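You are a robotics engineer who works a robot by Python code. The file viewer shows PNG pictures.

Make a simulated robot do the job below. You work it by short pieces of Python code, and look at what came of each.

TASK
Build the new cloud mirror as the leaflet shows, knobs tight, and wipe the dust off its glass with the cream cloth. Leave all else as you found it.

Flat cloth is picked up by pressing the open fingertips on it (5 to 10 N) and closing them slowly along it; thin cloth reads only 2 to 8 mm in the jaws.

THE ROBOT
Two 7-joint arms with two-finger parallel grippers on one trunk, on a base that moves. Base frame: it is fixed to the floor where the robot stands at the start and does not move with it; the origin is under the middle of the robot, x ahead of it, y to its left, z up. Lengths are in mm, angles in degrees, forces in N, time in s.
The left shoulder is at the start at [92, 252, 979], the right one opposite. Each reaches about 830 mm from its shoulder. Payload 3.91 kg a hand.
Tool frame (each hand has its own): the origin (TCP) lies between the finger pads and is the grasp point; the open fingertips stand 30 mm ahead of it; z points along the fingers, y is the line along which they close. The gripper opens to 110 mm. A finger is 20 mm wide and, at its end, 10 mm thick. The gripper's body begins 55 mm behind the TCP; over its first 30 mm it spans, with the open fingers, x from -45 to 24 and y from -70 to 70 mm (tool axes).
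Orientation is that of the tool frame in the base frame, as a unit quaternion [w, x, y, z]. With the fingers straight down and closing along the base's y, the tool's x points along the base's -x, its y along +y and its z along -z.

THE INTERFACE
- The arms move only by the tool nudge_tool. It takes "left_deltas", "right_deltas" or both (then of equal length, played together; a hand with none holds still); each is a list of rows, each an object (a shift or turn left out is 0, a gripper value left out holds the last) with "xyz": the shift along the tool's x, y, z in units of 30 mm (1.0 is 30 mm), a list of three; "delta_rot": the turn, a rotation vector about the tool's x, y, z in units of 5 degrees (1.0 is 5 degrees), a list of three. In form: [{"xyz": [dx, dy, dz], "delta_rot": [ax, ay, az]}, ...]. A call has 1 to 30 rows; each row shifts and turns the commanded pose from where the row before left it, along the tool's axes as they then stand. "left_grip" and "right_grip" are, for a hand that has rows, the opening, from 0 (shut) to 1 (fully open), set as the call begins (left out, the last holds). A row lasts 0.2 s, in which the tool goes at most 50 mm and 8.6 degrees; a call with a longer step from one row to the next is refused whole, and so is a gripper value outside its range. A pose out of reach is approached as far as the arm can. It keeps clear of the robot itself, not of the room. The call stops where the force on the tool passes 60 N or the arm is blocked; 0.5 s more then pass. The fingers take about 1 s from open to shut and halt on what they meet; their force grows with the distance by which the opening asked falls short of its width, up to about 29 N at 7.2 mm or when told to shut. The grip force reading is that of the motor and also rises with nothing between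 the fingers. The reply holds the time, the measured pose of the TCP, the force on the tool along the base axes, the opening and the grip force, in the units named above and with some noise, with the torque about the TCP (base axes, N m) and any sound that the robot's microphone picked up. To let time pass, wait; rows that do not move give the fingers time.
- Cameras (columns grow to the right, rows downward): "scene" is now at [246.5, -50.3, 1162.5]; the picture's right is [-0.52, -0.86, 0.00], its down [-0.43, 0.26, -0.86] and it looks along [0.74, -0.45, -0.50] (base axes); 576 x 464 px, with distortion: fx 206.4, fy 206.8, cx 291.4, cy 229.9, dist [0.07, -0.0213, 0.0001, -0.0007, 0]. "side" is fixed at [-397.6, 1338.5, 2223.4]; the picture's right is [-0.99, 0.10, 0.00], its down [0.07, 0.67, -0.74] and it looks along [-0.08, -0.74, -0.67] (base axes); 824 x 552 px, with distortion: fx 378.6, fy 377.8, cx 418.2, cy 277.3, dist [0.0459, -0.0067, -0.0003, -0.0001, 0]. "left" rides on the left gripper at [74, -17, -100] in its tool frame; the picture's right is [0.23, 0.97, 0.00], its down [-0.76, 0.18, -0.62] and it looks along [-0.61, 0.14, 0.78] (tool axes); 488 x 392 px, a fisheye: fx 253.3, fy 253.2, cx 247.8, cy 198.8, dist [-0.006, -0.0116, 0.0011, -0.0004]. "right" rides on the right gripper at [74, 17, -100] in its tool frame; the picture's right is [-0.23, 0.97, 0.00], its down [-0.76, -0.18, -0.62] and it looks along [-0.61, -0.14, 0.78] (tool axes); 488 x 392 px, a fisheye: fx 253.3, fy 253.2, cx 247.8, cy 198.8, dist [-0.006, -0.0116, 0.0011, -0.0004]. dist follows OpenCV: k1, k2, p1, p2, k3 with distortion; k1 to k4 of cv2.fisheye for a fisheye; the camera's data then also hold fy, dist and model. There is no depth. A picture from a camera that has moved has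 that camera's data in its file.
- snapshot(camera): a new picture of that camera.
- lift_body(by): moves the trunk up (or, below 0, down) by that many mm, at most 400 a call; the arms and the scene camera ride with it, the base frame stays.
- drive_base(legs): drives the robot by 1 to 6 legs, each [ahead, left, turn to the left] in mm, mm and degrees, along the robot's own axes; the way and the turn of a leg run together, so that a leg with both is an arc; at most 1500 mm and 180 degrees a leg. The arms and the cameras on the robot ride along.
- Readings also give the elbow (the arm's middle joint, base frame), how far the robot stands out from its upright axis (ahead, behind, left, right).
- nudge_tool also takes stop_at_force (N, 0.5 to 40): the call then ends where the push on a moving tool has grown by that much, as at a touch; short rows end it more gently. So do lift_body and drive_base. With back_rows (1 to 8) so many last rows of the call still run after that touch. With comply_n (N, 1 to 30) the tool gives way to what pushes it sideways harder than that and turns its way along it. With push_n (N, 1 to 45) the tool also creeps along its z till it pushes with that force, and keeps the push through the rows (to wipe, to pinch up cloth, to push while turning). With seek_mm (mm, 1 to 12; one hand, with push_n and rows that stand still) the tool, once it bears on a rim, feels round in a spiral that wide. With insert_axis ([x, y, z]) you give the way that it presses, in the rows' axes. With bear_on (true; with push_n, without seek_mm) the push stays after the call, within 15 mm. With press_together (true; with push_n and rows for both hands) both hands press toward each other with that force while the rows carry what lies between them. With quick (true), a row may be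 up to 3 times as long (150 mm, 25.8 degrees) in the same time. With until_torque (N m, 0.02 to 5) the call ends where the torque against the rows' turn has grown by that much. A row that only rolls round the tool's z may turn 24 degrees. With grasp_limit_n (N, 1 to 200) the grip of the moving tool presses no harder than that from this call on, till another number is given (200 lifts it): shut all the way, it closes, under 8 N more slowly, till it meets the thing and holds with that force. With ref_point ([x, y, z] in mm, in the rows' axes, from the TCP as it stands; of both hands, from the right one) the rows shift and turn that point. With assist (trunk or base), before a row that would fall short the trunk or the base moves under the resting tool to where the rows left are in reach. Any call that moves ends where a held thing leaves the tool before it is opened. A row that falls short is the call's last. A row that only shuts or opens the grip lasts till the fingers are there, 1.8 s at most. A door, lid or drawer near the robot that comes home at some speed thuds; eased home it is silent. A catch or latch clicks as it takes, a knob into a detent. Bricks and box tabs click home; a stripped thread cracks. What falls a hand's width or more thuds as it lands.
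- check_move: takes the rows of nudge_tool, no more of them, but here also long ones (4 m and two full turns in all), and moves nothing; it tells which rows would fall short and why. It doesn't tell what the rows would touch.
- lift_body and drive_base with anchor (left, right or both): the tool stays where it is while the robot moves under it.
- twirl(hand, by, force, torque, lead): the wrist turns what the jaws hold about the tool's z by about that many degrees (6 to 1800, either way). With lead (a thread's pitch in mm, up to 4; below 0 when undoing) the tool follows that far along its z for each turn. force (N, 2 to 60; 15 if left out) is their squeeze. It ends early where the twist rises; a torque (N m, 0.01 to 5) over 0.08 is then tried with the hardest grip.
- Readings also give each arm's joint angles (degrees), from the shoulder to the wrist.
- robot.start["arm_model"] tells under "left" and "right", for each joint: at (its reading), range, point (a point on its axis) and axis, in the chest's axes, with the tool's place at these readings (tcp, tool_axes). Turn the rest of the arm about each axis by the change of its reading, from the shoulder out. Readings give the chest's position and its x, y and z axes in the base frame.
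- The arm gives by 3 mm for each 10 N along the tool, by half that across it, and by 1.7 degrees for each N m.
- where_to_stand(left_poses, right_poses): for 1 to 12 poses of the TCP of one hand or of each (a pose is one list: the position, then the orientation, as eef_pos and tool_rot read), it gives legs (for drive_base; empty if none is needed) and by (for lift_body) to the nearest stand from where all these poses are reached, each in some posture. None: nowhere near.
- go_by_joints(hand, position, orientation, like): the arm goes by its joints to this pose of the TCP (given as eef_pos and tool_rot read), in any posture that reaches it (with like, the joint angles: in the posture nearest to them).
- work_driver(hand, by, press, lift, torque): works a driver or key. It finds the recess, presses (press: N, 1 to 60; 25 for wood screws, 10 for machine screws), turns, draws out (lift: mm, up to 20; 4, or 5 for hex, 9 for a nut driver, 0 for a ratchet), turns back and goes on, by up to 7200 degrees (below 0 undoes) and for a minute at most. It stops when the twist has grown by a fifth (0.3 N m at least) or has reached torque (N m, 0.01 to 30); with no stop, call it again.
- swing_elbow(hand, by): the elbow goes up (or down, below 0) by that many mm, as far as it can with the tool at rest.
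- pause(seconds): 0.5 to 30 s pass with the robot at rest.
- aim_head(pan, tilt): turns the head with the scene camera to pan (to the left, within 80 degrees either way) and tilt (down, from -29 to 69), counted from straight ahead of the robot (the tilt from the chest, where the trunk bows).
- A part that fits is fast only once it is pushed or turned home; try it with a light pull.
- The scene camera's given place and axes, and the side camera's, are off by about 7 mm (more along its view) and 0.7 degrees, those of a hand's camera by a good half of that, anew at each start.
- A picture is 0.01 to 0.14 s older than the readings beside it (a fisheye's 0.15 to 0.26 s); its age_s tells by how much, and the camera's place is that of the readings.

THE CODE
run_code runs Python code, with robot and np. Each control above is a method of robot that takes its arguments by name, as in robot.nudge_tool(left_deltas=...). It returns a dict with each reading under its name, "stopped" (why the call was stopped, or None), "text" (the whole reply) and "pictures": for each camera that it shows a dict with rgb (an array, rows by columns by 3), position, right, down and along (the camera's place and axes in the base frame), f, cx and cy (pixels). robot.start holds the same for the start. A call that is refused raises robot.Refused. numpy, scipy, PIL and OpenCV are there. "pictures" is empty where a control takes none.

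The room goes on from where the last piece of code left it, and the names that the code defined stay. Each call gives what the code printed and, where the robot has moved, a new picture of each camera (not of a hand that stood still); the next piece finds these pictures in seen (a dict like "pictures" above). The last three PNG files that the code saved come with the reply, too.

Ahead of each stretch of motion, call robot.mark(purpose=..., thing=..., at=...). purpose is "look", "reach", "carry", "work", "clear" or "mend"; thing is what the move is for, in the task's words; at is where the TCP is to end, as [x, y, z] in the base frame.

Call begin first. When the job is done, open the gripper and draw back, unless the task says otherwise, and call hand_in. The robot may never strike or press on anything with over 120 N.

Request:
begin()

```text
The code runs in /workdir/runs/start0.
time: 0.0
left_eef_pos: [432.8, -7.2, 1042.2]
left_tool_rot: [0.0, -0.001, 1.0, 0.0]
left_force: [0.7, -0.1, 0.0]
left_torque: [-0.02, 0.02, -0.01]
left_opening: 109.9
left_grasp_force: 0.0
left_joint angles: [145.8, 7.8, -67.5, 89.6, -69.7, 113.9, -90.0]
left_elbow: [402.0, 267.8, 1098.2]
right_eef_pos: [447.8, -423.6, 990.6]
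right_tool_rot: [0.0, 0.0, 1.0, -0.001]
right_force: [-0.5, -0.5, -0.5]
right_torque: [-0.05, 0.01, 0.02]
right_opening: 110.0
right_grasp_force: 0.1
right_joint angles: [22.8, 120.0, 28.2, 103.7, 121.0, -93.6, 25.8]
right_elbow: [160.2, -532.0, 1146.0]
trunk travel left (down, up): [-238.0, 277.0]
robot x, y, heading: [-2.0, 1.3, -0.1]
stands out: [497.0, 322.0, 337.0, 612.0]
chest position: [75.8, 0.5, 990.7]
chest axes: [[0.8, 0.0, -0.6], [0.0, 1.0, 0.0], [0.6, 0.0, 0.8]]
head pan, tilt: [-31.0, 30.2]
at 0 s; pictures: scene, right, left, side
```

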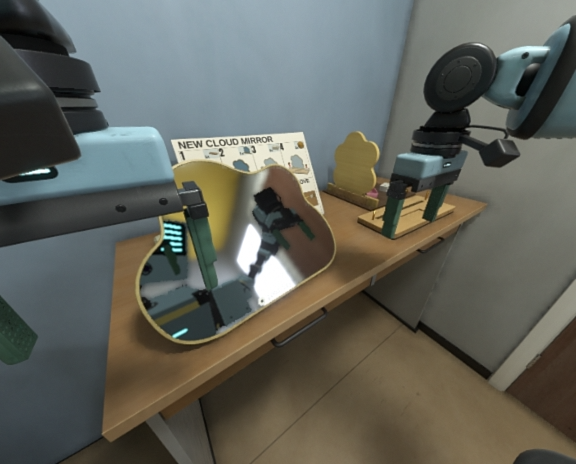

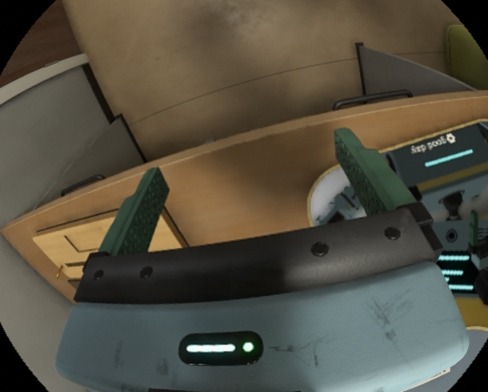

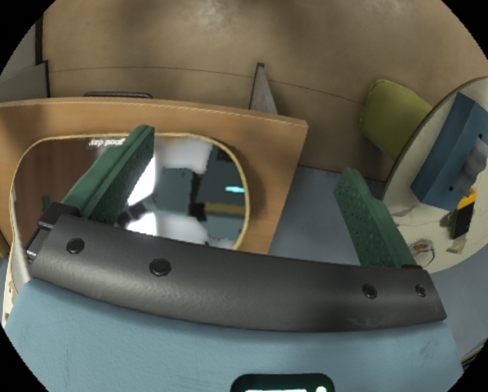

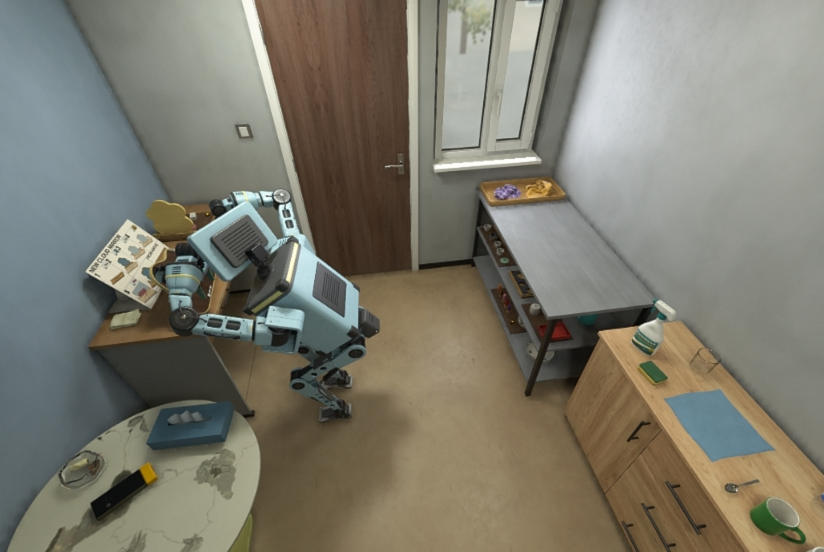

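```python
import numpy as np, cv2
from PIL import Image
print(robot.start.keys())
print(robot.start['text'] if 'text' in robot.start else '')
print(robot.start['arm_model'])
def crop(p, box, name, s=4):
    rgb = p['rgb'] if isinstance(p,dict) else p
    x0,y0,x1,y1=box
    im=Image.fromarray(np.asarray(rgb).astype(np.uint8)).crop(box).resize(((x1-x0)*s,(y1-y0)*s),Image.LANCZOS)
    im.save(name)
P=robot.start['pictures']
for k in P: print(k,{a:b for a,b in P[k].items() if a!='rgb'})
crop(P['scene'],(150,110,500,360),'a.png',4)
crop(P['side'],(60,170,300,400),'b.png',5)
```

```text
dict_keys(['stopped', 'text', 'time', 'left_eef_pos', 'left_tool_rot', 'left_force', 'left_torque', 'left_opening', 'left_grasp_force', 'left_joint angles', 'left_elbow', 'right_eef_pos', 'right_tool_rot', 'right_force', 'right_torque', 'right_opening', 'right_grasp_force', 'right_joint angles', 'right_elbow', 'trunk travel left (down, up)', 'robot x, y, heading', 'stands out', 'chest position', 'chest axes', 'head pan, tilt', 'pictures', 'arm_model'])
time: 0.0
left_eef_pos: [432.8, -7.2, 1042.2]
left_tool_rot: [0.0, -0.001, 1.0, 0.0]
left_force: [0.7, -0.1, 0.0]
left_torque: [-0.02, 0.02, -0.01]
left_opening: 109.9
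left_grasp_force: 0.0
left_joint angles: [145.8, 7.8, -67.5, 89.6, -69.7, 113.9, -90.0]
left_elbow: [402.0, 267.8, 1098.2]
right_eef_pos: [447.8, -423.6, 990.6]
right_tool_rot: [0.0, 0.0, 1.0, -0.001]
right_force: [-0.5, -0.5, -0.5]
right_torque: [-0.05, 0.01, 0.02]
right_opening: 110.0
right_grasp_force: 0.1
right_joint angles: [22.8, 120.0, 28.2, 103.7, 121.0, -93.6, 25.8]
right_elbow: [160.2, -532.0, 1146.0]
trunk travel left (down, up): [-238.0, 277.0]
robot x, y, heading: [-2.0, 1.3, -0.1]
stands out: [497.0, 322.0, 337.0, 612.0]
chest position: [75.8, 0.5, 990.7]
chest axes: [[0.8, 0.0, -0.6], [0.0, 1.0, 0.0], [0.6, 0.0, 0.8]]
head pan, tilt: [-31.0, 30.2]
{'left': {'at': [145.8, 7.76, -67.5, 89.56, -69.65, 113.86, -89.99], 'range': [[-66.0, 170.0], [-23.0, 147.0], [-147.0, 147.0], [2.0, 144.0], [-164.0, 164.0], [-115.0, 115.0], [-172.0, 172.0]], 'point': [[20.0, 182.0, 0.0], [20.0, 252.0, 0.0], [75.6, 265.5, 81.8], [198.0, 269.4, 282.3], [190.9, 183.8, 338.7], [140.4, -7.2, 406.5], [173.4, -7.2, 362.5]], 'axis': [[0.0, -1.0, 0.0], [-0.8271, 0.0, 0.5621], [-0.557, -0.135, -0.8195], [0.7931, -0.3792, -0.4766], [0.2421, 0.9144, -0.3245], [0.7998, 0.0013, 0.6003], [-0.6003, 0.0004, 0.7998]], 'slides': [False, False, False, False, False, False, False], 'tcp': [254.4, -7.3, 254.5], 'tool_axes': [[-0.7998, -0.0015, -0.6003], [-0.001, 1.0, -0.0012], [0.6003, -0.0004, -0.7998]]}, 'right': {'at': [22.85, 120.0, 28.22, 103.68, 121.04, -93.61, 25.81], 'range': [[-66.0, 170.0], [-23.0, 147.0], [-147.0, 147.0], [2.0, 144.0], [-164.0, 164.0], [-115.0, 115.0], [-172.0, 172.0]], 'point': [[20.0, -182.0, 0.0], [20.0, -252.0, 0.0], [0.6, -338.5, 46.0], [-25.0, -533.1, 174.9], [40.9, -514.0, 251.5], [183.0, -423.2, 374.7], [216.0, -423.2, 330.7]], 'axis': [[0.0, -1.0, 0.0], [-0.9215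, 0.0, -0.3883], [-0.1941, -0.866, 0.4608], [-0.732, 0.4406, 0.5197], [0.6805, 0.4346, 0.59], [0.3482, -0.9002, 0.2615], [0.6006, 0.0001, -0.7995]], 'slides': [False, False, False, False, False, False, False], 'tcp': [297.1, -423.2, 222.8], 'tool_axes': [[-0.7995, -0.0001, -0.6006], [-0.0001, 1.0, 0.0], [0.6006, 0.0001, -0.7995]]}}
scene {'position': array([ 246.5,  -50.3, 1162.5]), 'right': array([-0.5154, -0.8569,  0.    ]), 'down': array([-0.4314,  0.2595, -0.864 ]), 'along': array([ 0.7404, -0.4453, -0.5035]), 'f': 206.4, 'cx': 291.4, 'cy': 229.9, 'fy': 206.8, 'dist': array([ 0.07  , -0.0213,  0.0001, -0.0007,  0.    ]), 'model': 'radial', 'age_s': 0.026}
right {'position': array([ 375.4, -405.7, 1091.5]), 'right': array([ 0.2272,  0.9739, -0.0022]), 'down': array([ 0.7609, -0.176 ,  0.6245]), 'along': array([ 0.6078, -0.1435, -0.781 ]), 'f': 253.3, 'cx': 247.8, 'cy': 198.8, 'fy': 253.2, 'dist': array([-0.006 , -0.0116,  0.0011, -0.0004]), 'model': 'fisheye', 'age_s': 0.183}
left {'position': array([ 357.7,  -23.7, 1143.3]), 'right': array([-0.2287,  0.9735, -0.001 ]), 'down': array([0.7621, 0.1797, 0.622 ]), 'along': array([ 0.6057,  0.1415, -0.783 ]), 'f': 253.3, 'cx': 247.8, 'cy': 198.8, 'fy': 253.2, 'dist': array([-0.006 , -0.0116,  0.0011, -0.0004]), 'model': 'fisheye', 'age_s': 0.229}
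side {'position': array([-397.6, 1338.5, 2223.4]), 'right': array([-0.9948,  0.1015,  0.    ]), 'down': array([ 0.0681,  0.6673, -0.7416]), 'along': array([-0.0753, -0.7378, -0.6708]), 'f': 378.6, 'cx': 418.2, 'cy': 277.3, 'fy': 377.8, 'dist': array([ 0.0459, -0.0067, -0.0003, -0.0001,  0.    ]), 'model': 'radial', 'age_s': 0.031}
at 0 s; pictures: a.png, b.png
```

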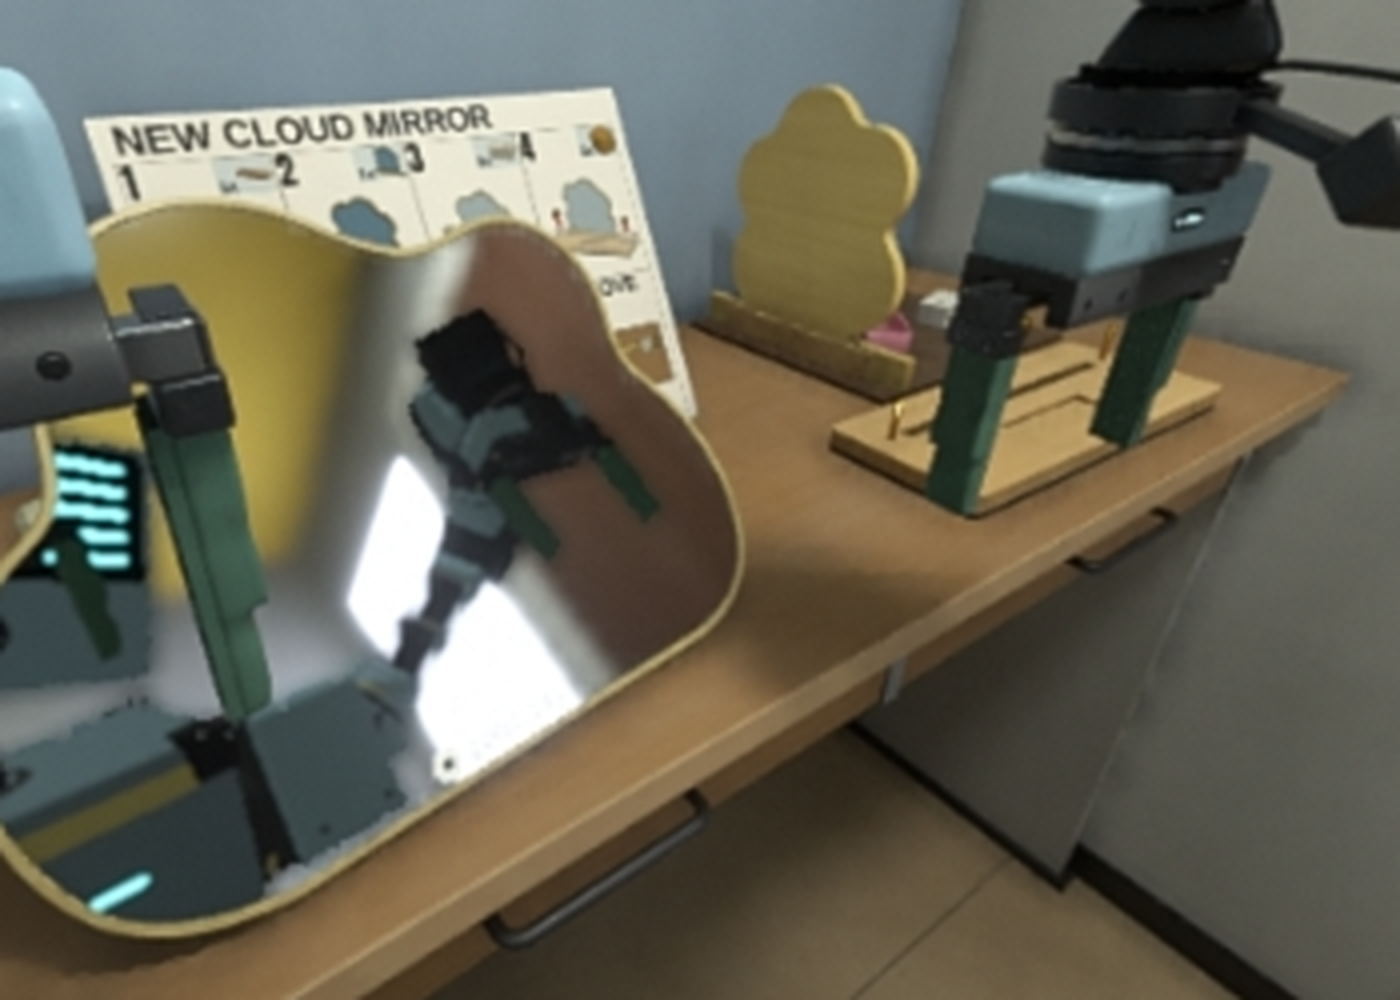

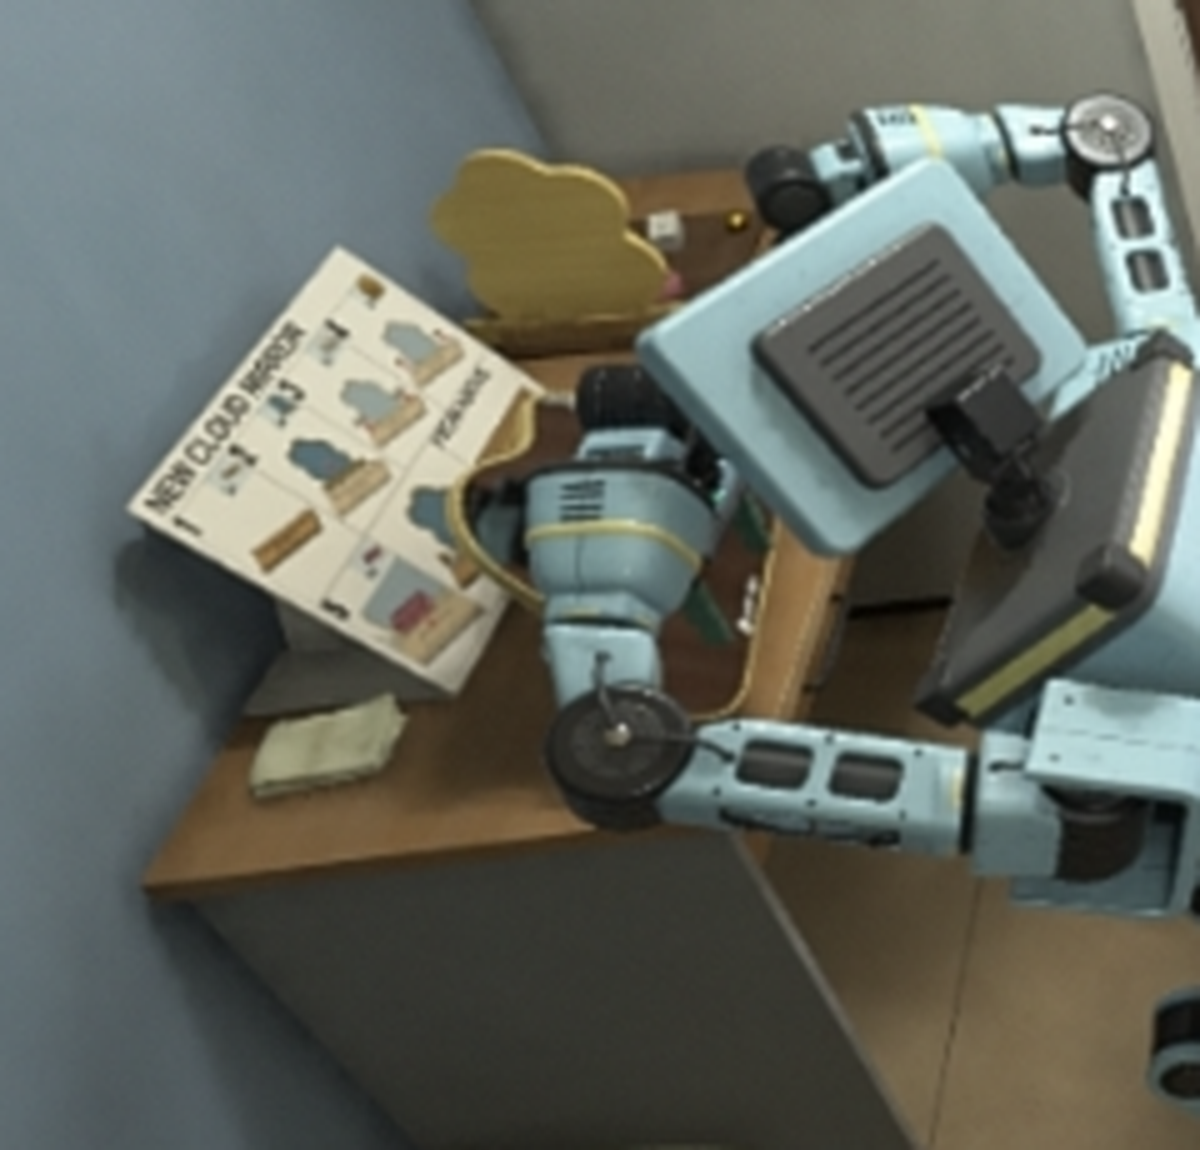

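```python
from scipy.spatial.transform import Rotation as Rot
def Kof(p): return np.array([[p['f'],0,p['cx']],[0,p['fy'],p['cy']],[0,0,1.]])
def Rof(p): 
    R=np.stack([p['right'],p['down'],p['along']],1).astype(float)
    u,_,vt=np.linalg.svd(R); return u@vt
def ray(p,uv):
    pts=np.array(uv,float).reshape(-1,1,2)
    if p['model']=='fisheye': n=cv2.fisheye.undistortPoints(pts,Kof(p),np.array(p['dist'],float))
    else: n=cv2.undistortPointsIter(pts,Kof(p),np.array(p['dist'],float),None,None,(cv2.TERM_CRITERIA_COUNT|cv2.TERM_CRITERIA_EPS,100,1e-9))
    n=n.reshape(-1,2); d=np.c_[n,np.ones(len(n))]@Rof(p).T
    d/=np.linalg.norm(d,axis=1,keepdims=True)
    return d if np.ndim(uv)>1 else d[0]
def proj(p,X):
    X=np.array(X,float); Xc=(X.reshape(-1,3)-p['position'])@Rof(p)
    if p['model']=='fisheye':
        r=np.hypot(Xc[:,0],Xc[:,1]); th=np.arctan2(r,Xc[:,2]); k=p['dist']
        td=th*(1+k[0]*th**2+k[1]*th**4+k[2]*th**6+k[3]*th**8)
        s=td/np.maximum(r,1e-9); uv=np.c_[p['f']*Xc[:,0]*s+p['cx'],p['fy']*Xc[:,1]*s+p['cy']]
    else:
        x=Xc[:,0]/Xc[:,2]; y=Xc[:,1]/Xc[:,2]; r2=x*x+y*y; k1,k2,p1,p2,k3=p['dist']
        g=1+k1*r2+k2*r2**2+k3*r2**3
        uv=np.c_[p['f']*(x*g+2*p1*x*y+p2*(r2+2*x*x))+p['cx'],p['fy']*(y*g+p1*(r2+2*y*y)+2*p2*x*y)+p['cy']]
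    return uv if X.ndim>1 else uv[0]
def onz(p,uv,z):
    d=ray(p,uv); o=p['position']
    t=(z-o[2])/d[...,2]
    return o+d*np.asarray(t)[...,None]
def onplane(p,uv,P0,n):
    d=ray(p,uv); o=p['position']; n=np.array(n,float)
    t=((np.array(P0)-o)@n)/(d@n)
    return o+d*np.asarray(t)[...,None]
def tri(obs):
    A=np.zeros((3,3));b=np.zeros(3)
    for p,uv in obs:
        d=ray(p,uv);M=np.eye(3)-np.outer(d,d);A+=M;b+=M@p['position']
    X=np.linalg.solve(A,b)
    return X,[np.round(proj(p,X)-uv,1).tolist() for p,uv in obs]
np.set_printoptions(precision=1,suppress=True)
S=P['scene'];D=P['side'];Lp=P['left'];Rp=P['right']
print('desk FL corner',tri([(S,(103,433)),(Lp,(307,122))]))
print('desk FR corner',tri([(S,(488,204)),(Rp,(1,230))]))
print('leaflet TL',tri([(S,(171,139.5)),(D,(85.5,272))]))
print('leaflet TR',tri([(S,(303,132)),(D,(127.5,219.5))]))
print('mirror top',tri([(S,(357,131)),(D,(159,200))]))
def avg(cam,n=6):
    ps=[robot.snapshot(camera=cam)['pictures'][cam] for i in range(n)]
    p=dict(ps[-1]); p['rgb']=np.mean([q['rgb'].astype(float) for q in ps],0)
    for k in ('position','right','down','along'): p[k]=np.mean([q[k] for q in ps],0)
    return p
D0=avg('side',10)
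crop(D0,(80,210,180,320),'b.png',10)
```

```text
desk FL corner (array([463. ,  92.5, 803.1]), [[4.1, -2.6], [2.7, 0.3]])
desk FR corner (array([  524.3, -1082.2,   831.3]), [[-5.2, -0.4], [-4.0, -3.1]])
leaflet TL (array([ 928.4,  -91. , 1087.3]), [[0.3, -0.7], [0.1, 0.4]])
leaflet TR (array([ 943. , -517.9, 1085.6]), [[-0.2, 0.2], [0.1, -0.1]])
mirror top (array([ 861.8, -707.5, 1085.5]), [[0.1, -0.1], [-0.1, 0.1]])
at 0 s; pictures: b.png
```

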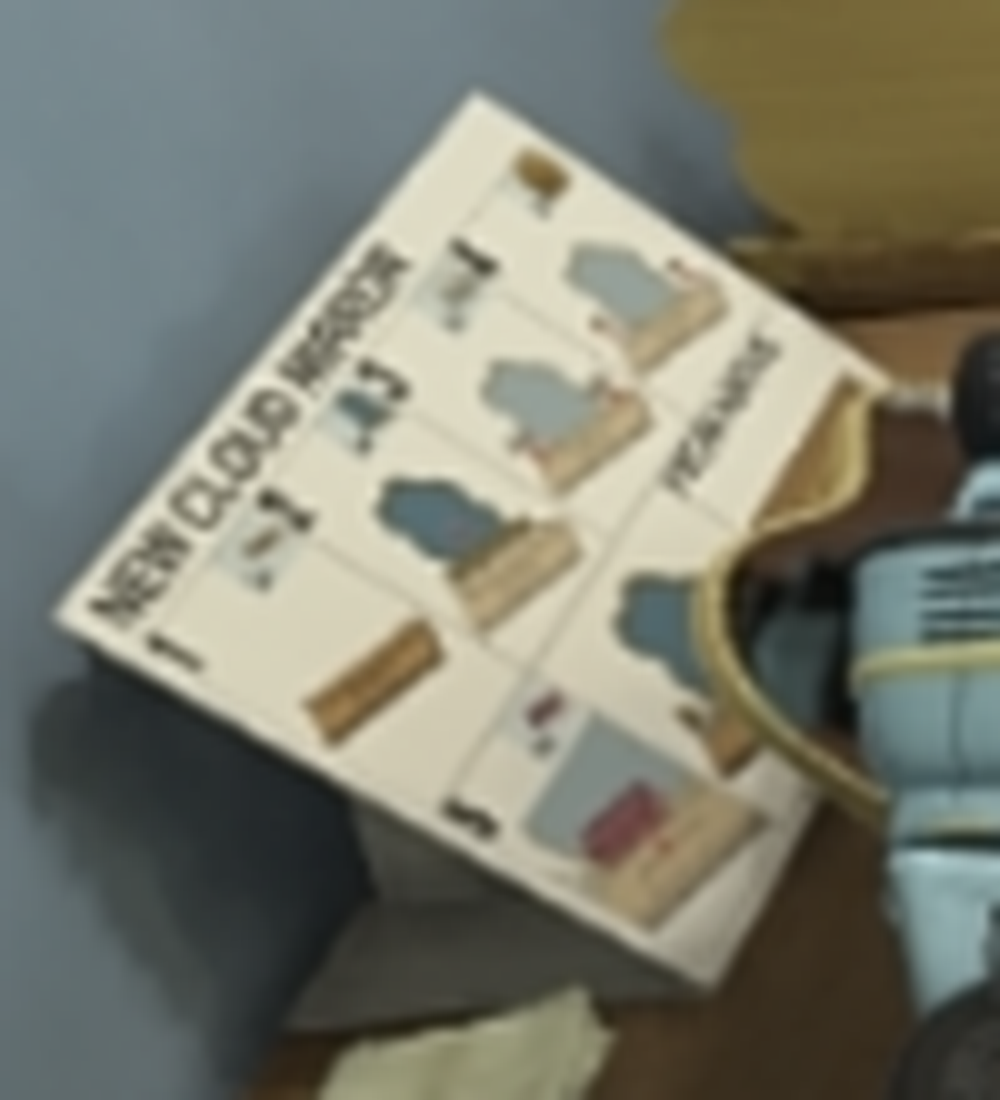

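```python
print('wall floor',onz(D,[(420,269),(472,264),(360,275)],0))
print('scene wall floor',onz(S,[(418,329),(488,380),(560,420)],0))
print('desk foot',onz(D,[(248,414)],0), onz(S,(415,331),0))
for z in (800,820,840):
    print(z,'desk edge',onz(S,[(103,433),(225,355),(375,262),(488,204)],z).tolist())
    print(z,'desk side',onz(D,[(89,347),(206,336)],z).tolist())
    print(z,'left',onz(Lp,[(307,122),(100,99),(0,101)],z).tolist())
    print(z,'right',onz(Rp,[(1,230),(250,132),(480,92)],z).tolist())
z=820
print('cloth',onz(D,[(110,328),(113,315),(138,309),(141,318)],z))
print('base',onz(S,[(358,217),(393,234),(455,206)],z+15))
print('rack',onz(S,[(324,191),(376,210)],z))
print('old mirror',onz(S,[(190,344),(330,264)],z))
crop(Rp,(0,160,220,320),'a.png',6)
S0=avg('scene',8)
crop(S0,(310,120,490,250),'b.png',7)
```

```text
wall floor [[ -674.5 -1216.      0. ]
 [-1152.6 -1237.1     0. ]
 [ -140.5 -1189.1     0. ]]
scene wall floor [[  546.8 -1122.6     0. ]
 [  222.1 -1152.9     0. ]
 [  -11.9 -1233.2     0. ]]
desk foot [[529.4  44.1   0. ]] [  548.  -1094.7     0. ]
800 desk edge [[464.34750010156245, 97.83171207944402, 800.0], [478.45357945062796, -59.06913619234545, 800.0], [513.1071275416975, -477.02057919824347, 800.0], [537.8159878834535, -1192.9434638663554, 800.0]]
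800 desk side [[977.1519265648041, 92.01804628315745, 800.0], [482.0531568475128, 83.58824171385368, 800.0000000000002]]
800 left [[464.6571282627731, 89.47528865989683, 800.0], [485.6268097372742, -225.64359551450792, 800.0], [495.08691286821625, -495.4860384540212, 800.0]]
800 right [[555.8585695395287, -1151.9401855729586, 800.0], [499.4439525949728, -432.48793973745654, 800.0], [476.59496167239075, -59.53720443446912, 800.0]]
820 desk edge [[452.32832768216593, 89.65892796471609, 820.0], [465.65614058438643, -58.585321781733285, 820.0], [498.39776878077623, -453.4773748286852, 820.0], [521.743381655401, -1129.901065859936, 820.0]]
820 desk side [[957.835474034738, 109.53219485301634, 820.0000000000002], [469.6932698607558, 101.2208363223424, 820.0]]
820 left [[458.4260109739427, 82.88191326462176, 820.0], [478.1740389981379, -213.87874870329279, 820.0], [487.0830146527653, -468.0006881217158, 820.0]]
820 right [[543.4771925556846, -1100.74017284068, 820.0], [490.93321828313935, -430.65000219114734, 820.0], [469.6519111288305, -83.28765352987432, 820.0]]
840 desk edge [[440.30915526276937, 81.48614384998812, 840.0], [452.85870171814486, -58.10150737112112, 840.0], [483.68841001985504, -429.93417045912696, 840.0], [505.6707754273484, -1066.8586678535162, 840.0]]
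840 desk side [[938.519021504672, 127.04634342287477, 840.0], [457.3333828739984, 118.85343093083111, 840.0]]
840 left [[452.19489368511233, 76.28853786934665, 840.0], [470.72126825900165, -202.11390189207762, 840.0], [479.07911643731427, -440.51533778941047, 840.0]]
840 right [[531.0958155718404, -1049.5401601084016, 840.0], [482.42248397130584, -428.81206464483813, 840.0], [462.7088605852702, -107.03810262527958, 840.0]]
cloth [[ 922.3    2.6  820. ]
 [ 948.6  -82.8  820. ]
 [ 849.5 -112.2  820. ]
 [ 809.6  -48.1  820. ]]
base [[ 684.6 -586.1  835. ]
 [ 549.8 -589.1  835. ]
 [ 563.  -961.7  835. ]]
rack [[ 988.6 -680.8  820. ]
 [ 712.  -715.1  820. ]]
old mirror [[ 514.2  -14.3  820. ]
 [ 550.9 -348.7  820. ]]
at 0 s; pictures: a.png, b.png
```

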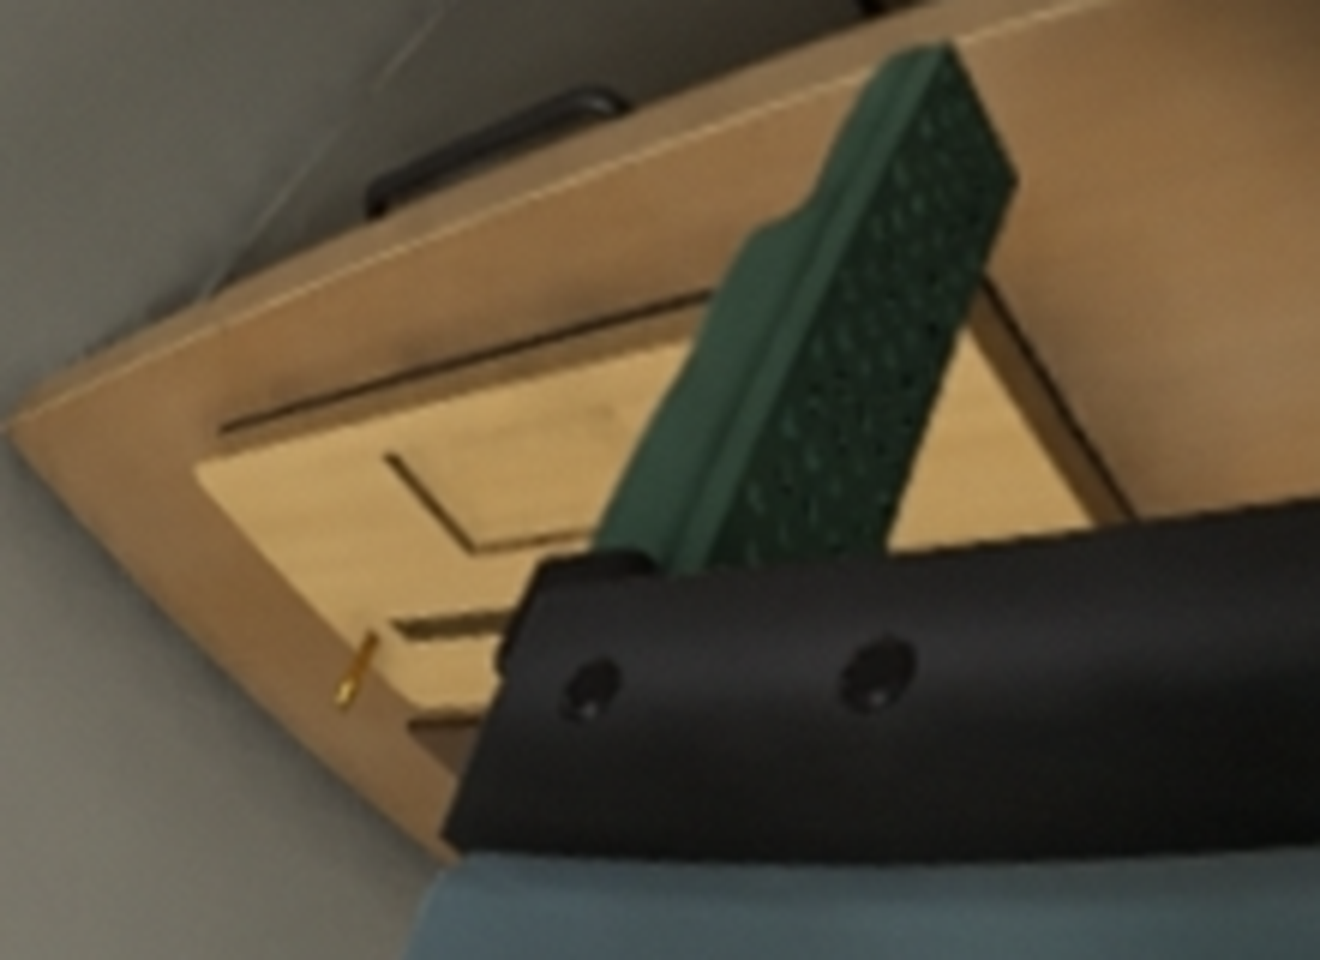

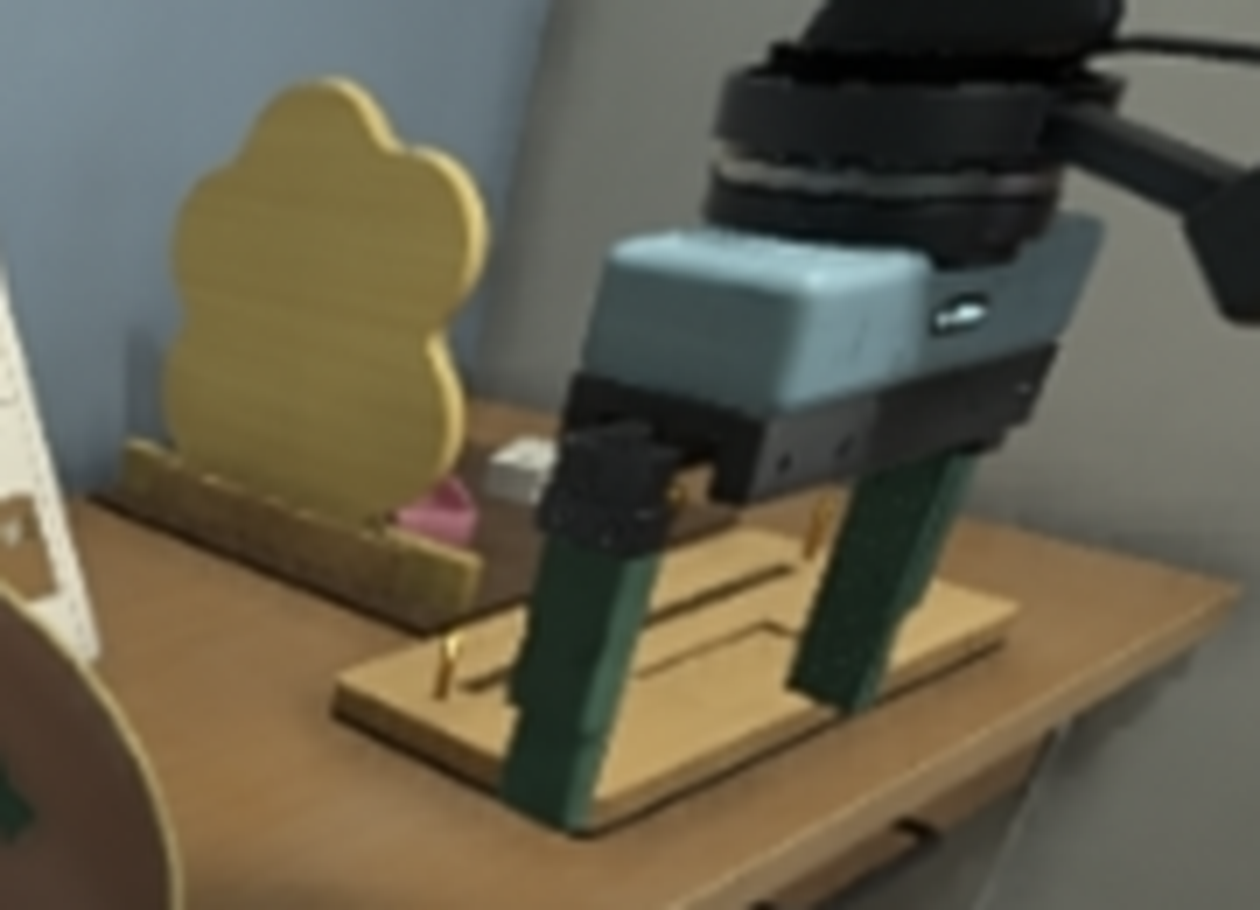

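```python
def q2R(q): return Rot.from_quat([q[1],q[2],q[3],q[0]]).as_matrix()
def R2q(R):
    q=Rot.from_matrix(R).as_quat(); return [float(q[3]),float(q[0]),float(q[1]),float(q[2])]
RD=np.diag([-1.,1,-1])
def Rz(a): return Rot.from_euler('z',a,degrees=True).as_matrix()
def Ry(a): return Rot.from_euler('y',a,degrees=True).as_matrix()
def Rx(a): return Rot.from_euler('x',a,degrees=True).as_matrix()
def down(yaw): return Rz(yaw)@RD
def pose(p,R): return [float(v) for v in p]+R2q(R)
print('knob',onz(D,(207.5,214),835),'clip',onz(D,(193,216),835))
print('old mirror top',tri([(S,(195,161)),(D,(151.5,271))]))
rp=[pose((860,-707,1060),down(0)),pose((860,-707,1130),down(0)),pose((665,-770,1130),down(-90)),pose((665,-770,1060),down(-90)),
    pose((900,-980,855),down(0)),pose((760,-980,855),down(0)),pose((660,-920,880),down(0)),pose((660,-620,880),down(0)),pose((600,-770,870),down(0))]
r=robot.where_to_stand(right_poses=rp); print(r['text'])
r=robot.where_to_stand(right_poses=rp,left_poses=[pose((880,-60,850),down(0))]); print(r['text'])
r=robot.check_move(right_deltas=[{'xyz':[-3,0,-3]}]); print(r)
```

```text
knob [ 764.9 -949.3  835. ] clip [ 849.2 -932.6  835. ]
old mirror top (array([ 672.5,  -99.7, 1073.4]), [[-1.3, 2.9], [-0.3, -1.2]])
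legs: [[375.0, -675.0, 0.0]]
by: 200.0
legs: [[375.0, -525.0, 0.0], [0.0, 0.0, -15.0]]
by: 200.0
{'stopped': None, 'text': 'every row is in reach', 'every row is in reach': '', 'pictures': {}}
at 0 s; pictures: scene, side
```

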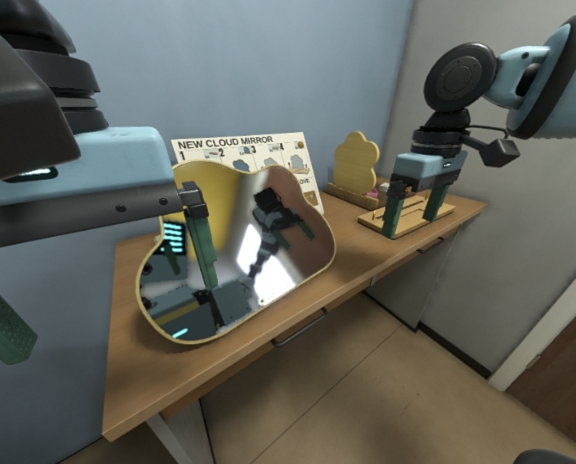

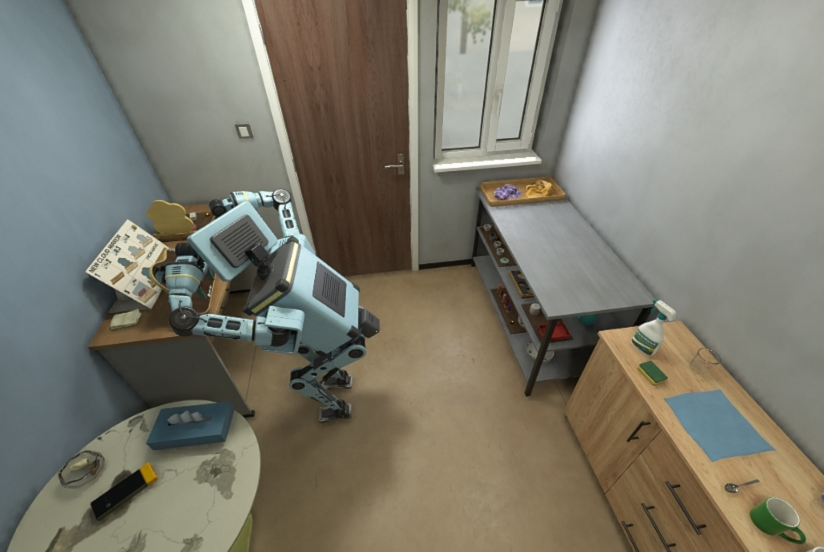

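```python
robot.mark(purpose='reach',thing='new cloud mirror',at=[448,-424,1190])
r=robot.lift_body(by=200); print(r['text']); last=r
```

```text
time: 3.0
left_eef_pos: [433.1, -8.0, 1241.2]
left_tool_rot: [0.0, 0.0, 1.0, 0.001]
left_force: [0.8, -1.0, 0.3]
left_torque: [0.03, 0.03, 0.0]
left_opening: 109.9
left_grasp_force: 0.0
left_joint angles: [130.8, 6.3, -68.7, 81.2, -73.8, 114.9, -98.0]
left_elbow: [365.8, 263.3, 1291.8]
right_eef_pos: [446.8, -423.4, 1189.8]
right_tool_rot: [0.001, 0.001, 1.0, 0.001]
right_force: [0.5, -0.2, -0.5]
right_torque: [-0.02, -0.01, -0.02]
right_opening: 110.0
right_grasp_force: 0.0
right_joint angles: [2.0, 127.1, 27.6, 95.4, 124.7, -89.0, 20.6]
right_elbow: [149.3, -508.3, 1367.6]
trunk travel left (down, up): [-438.0, 77.0]
robot x, y, heading: [-1.9, 1.3, -0.1]
stands out: [495.0, 280.0, 332.0, 587.0]
chest position: [33.9, 0.6, 1185.5]
chest axes: [[0.9245, 0.0001, -0.3811], [0.0, 1.0, 0.0002], [0.3811, -0.0002, 0.9245]]
head pan, tilt: [-31.0, 30.2]
at 3 s; pictures: scene, right, left, side
```

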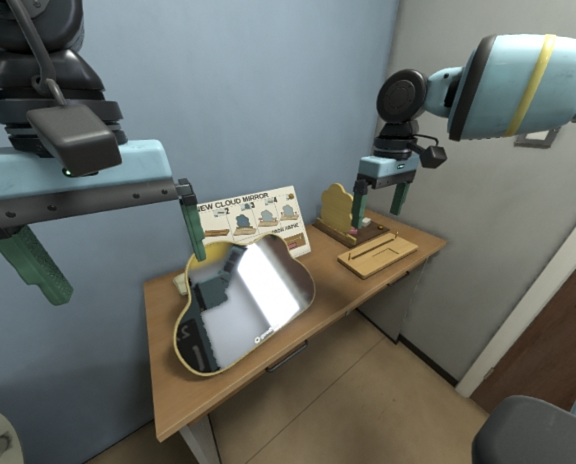

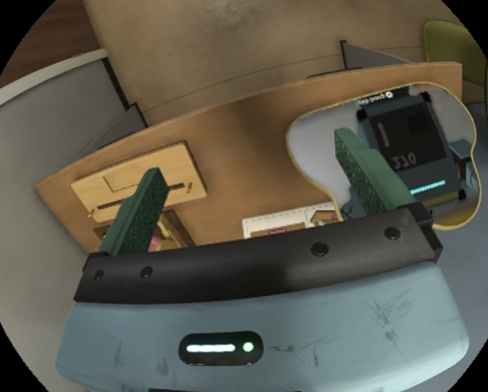

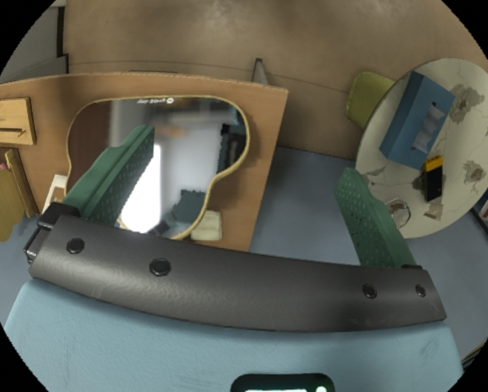

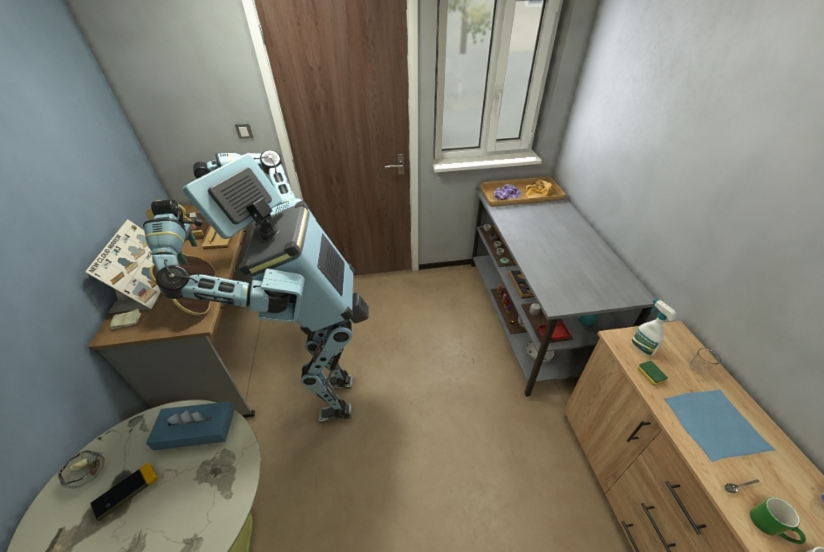

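```python
P1=dict(seen)
S1=avg('scene',8);R1=avg('right',6);L1=avg('left',4)
crop(S1,(190,170,450,290),'a.png',6)
crop(R1,(50,120,230,270),'b.png',7)
AM=robot.start['arm_model']
def fk_chest(hand,q):
    m=AM[hand]; R=np.eye(3); t=np.zeros(3); pts=[]; axs=[]
    for i in range(7):
        p=np.array(m['point'][i]); a=np.array(m['axis'][i]); a=a/np.linalg.norm(a)
        pts.append(R@p+t); axs.append(R@a)
        Ri=Rot.from_rotvec(a*np.radians(q[i]-m['at'][i])).as_matrix()
        t=R@(p-Ri@p)+t; R=R@Ri
    return R@np.array(m['tcp'])+t, R@np.array(m['tool_axes']).T, np.array(pts), np.array(axs)
def chest(r): return np.array(r['chest position'],float), np.array(r['chest axes'],float).T
def fk(hand,q,C):
    p,R,pts,axs=fk_chest(hand,q); c,A=C
    return A@p+c, A@R, pts@A.T+c
for h in ('left','right'):
    p,R,pts=fk(h,last[h+'_joint angles'],chest(last)); print(p,last[h+'_eef_pos'],pts[3],last[h+'_elbow']); print(pts)
    print(fk_chest(h,[0]*7))
```

```text
[ 432.5   -7.1 1240.3] [433.1, -8.0, 1241.2] [ 365.8  261.2 1293.6] [365.8, 263.3, 1291.8]
[[  52.4  182.6 1177.9]
 [  52.4  252.6 1177.9]
 [ 146.5  263.6 1209.2]
 [ 365.8  261.2 1293.6]
 [ 406.2  180.4 1342.5]
 [ 432.8   -7.2 1430.3]
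 [ 432.7   -7.2 1375.3]]
(array([  20.1,  251.9, -830. ]), array([[-1., -0., -0.],
       [-0.,  1., -0.],
       [ 0., -0., -1.]]), array([[  20. ,  182. ,    0. ],
       [  20. ,  252. ,    0. ],
       [  20. ,  252. ,  -99.8],
       [  50.1,  252. , -332.8],
       [  20.1,  252. , -431.1],
       [  20.1,  251.9, -640. ],
       [  20.1,  251.9, -695. ]]), array([[ 0., -1.,  0.],
       [ 1.,  0., -0.],
       [ 0.,  0.,  1.],
       [ 0., -1.,  0.],
       [ 0.,  0.,  1.],
       [-0., -1.,  0.],
       [ 0.,  0.,  1.]]))
[ 447.5 -422.3 1189.1] [446.8, -423.4, 1189.8] [ 151.2 -508.5 1367. ] [149.3, -508.3, 1367.6]
[[  52.4 -181.4 1177.8]
 [  52.4 -251.4 1177.8]
 [  73.4 -331.1 1234.3]
 [ 151.2 -508.5 1367. ]
 [ 252.2 -496.8 1382.4]
 [ 447.5 -423.  1379.1]
 [ 447.4 -422.8 1324.1]]
(array([  20. , -251.9, -829.9]), array([[-1., -0.,  0.],
       [-0.,  1.,  0.],
       [-0., -0., -1.]]), array([[  20. , -182. ,    0. ],
       [  20. , -252. ,    0. ],
       [  20. , -252. ,  -99.9],
       [  50. , -252. , -332.8],
       [  19.9, -252. , -431.1],
       [  20. , -251.9, -639.9],
       [  19.9, -251.9, -694.9]]), array([[ 0., -1.,  0.],
       [-1.,  0.,  0.],
       [ 0., -0., -1.],
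       [ 0., -1.,  0.],
       [ 0., -0., -1.],
       [ 0., -1., -0.],
       [ 0.,  0., -1.]]))
at 3 s; pictures: a.png, b.png
```

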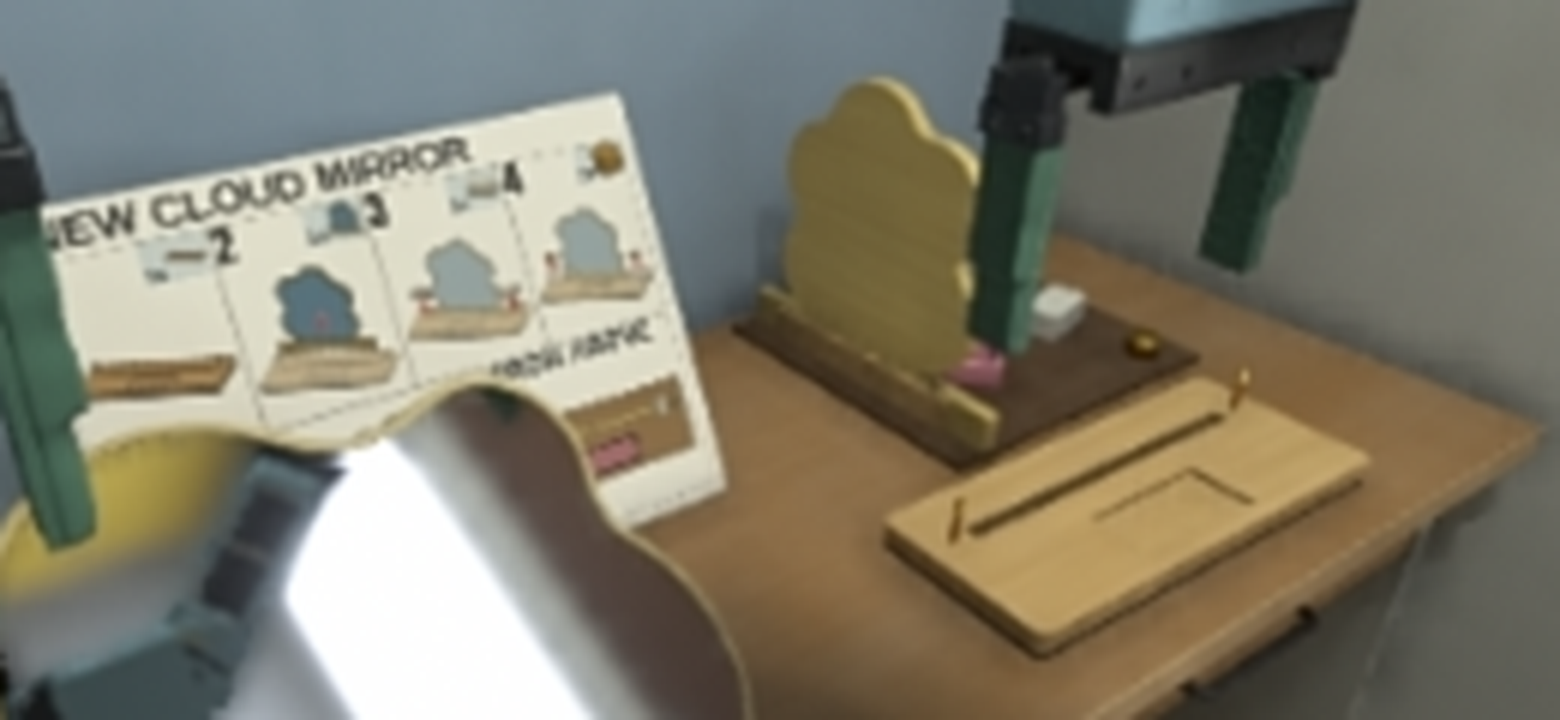

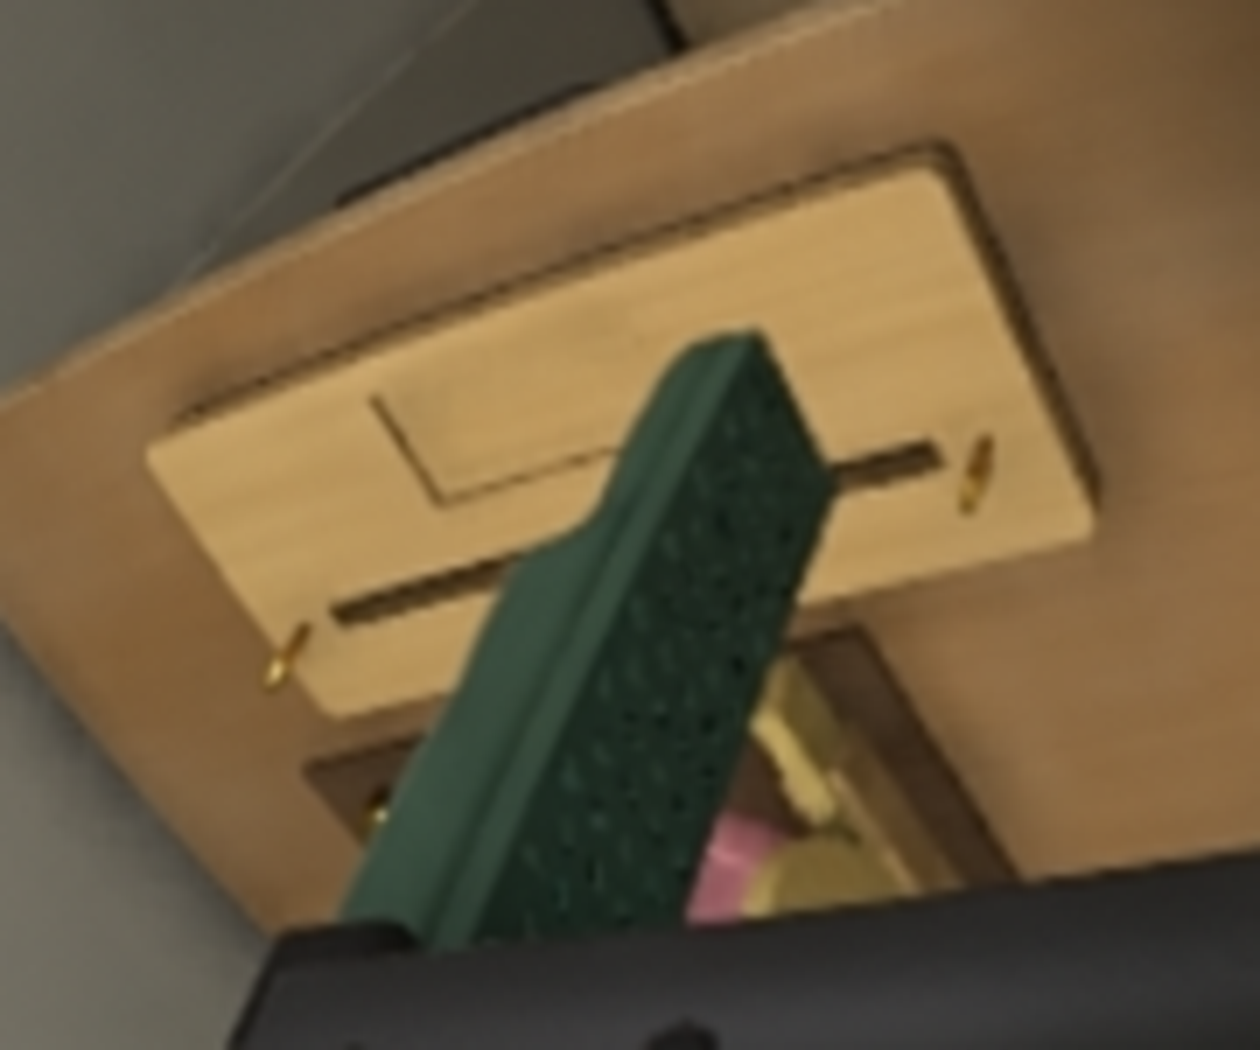

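```python
robot.mark(purpose='reach',thing='new cloud mirror',at=[777,-878,1190])
r=robot.drive_base(legs=[[330,-455,0]]); print(r['text'])
r=robot.aim_head(pan=-35,tilt=35); print(r['text']); last=r
```

```text
time: 8.0
left_eef_pos: [757.3, -467.2, 1242.8]
left_tool_rot: [0.001, 0.0, 1.0, 0.001]
left_force: [-0.1, -0.3, 1.0]
left_torque: [0.04, 0.02, 0.01]
left_opening: 109.9
left_grasp_force: 0.0
left_joint angles: [130.9, 6.3, -68.7, 81.2, -73.8, 115.0, -98.0]
left_elbow: [688.2, -198.7, 1295.8]
right_eef_pos: [772.4, -882.8, 1190.4]
right_tool_rot: [0.002, 0.001, 1.0, 0.001]
right_force: [0.0, 1.0, 0.6]
right_torque: [0.03, 0.0, 0.01]
right_opening: 110.0
right_grasp_force: 0.1
right_joint angles: [2.0, 127.1, 27.6, 95.3, 124.7, -89.1, 20.6]
right_elbow: [471.1, -968.3, 1367.3]
trunk travel left (down, up): [-438.0, 76.0]
robot x, y, heading: [322.5, -458.4, 0.0]
stands out: [495.0, 280.0, 332.0, 587.0]
chest position: [358.8, -460.1, 1185.6]
chest axes: [[0.9246, 0.0001, -0.3809], [0.0, 1.0, 0.0002], [0.3809, -0.0002, 0.9246]]
head pan, tilt: [-31.0, 30.2]
time: 9.1
left_eef_pos: [757.2, -467.0, 1242.9]
left_tool_rot: [0.001, -0.001, 1.0, 0.001]
left_force: [0.0, -0.4, 0.6]
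left_torque: [-0.01, -0.01, -0.02]
left_opening: 109.9
left_grasp_force: 0.0
left_joint angles: [130.9, 6.3, -68.7, 81.2, -73.8, 115.0, -98.0]
left_elbow: [688.2, -198.7, 1295.8]
right_eef_pos: [772.3, -882.5, 1190.6]
right_tool_rot: [0.002, 0.001, 1.0, 0.001]
right_force: [0.2, 0.0, 0.9]
right_torque: [-0.03, -0.03, -0.02]
right_opening: 110.0
right_grasp_force: 0.1
right_joint angles: [2.0, 127.1, 27.6, 95.3, 124.7, -89.1, 20.6]
right_elbow: [475.4, -968.1, 1368.6]
trunk travel left (down, up): [-438.0, 76.0]
robot x, y, heading: [322.6, -458.5, 0.0]
stands out: [495.0, 280.0, 332.0, 587.0]
chest position: [358.7, -459.9, 1185.6]
chest axes: [[0.9247, 0.0, -0.3808], [0.0, 1.0, 0.0], [0.3808, 0.0, 0.9247]]
head pan, tilt: [-34.9, 34.9]
at 9 s; pictures: scene, right, left, side
```

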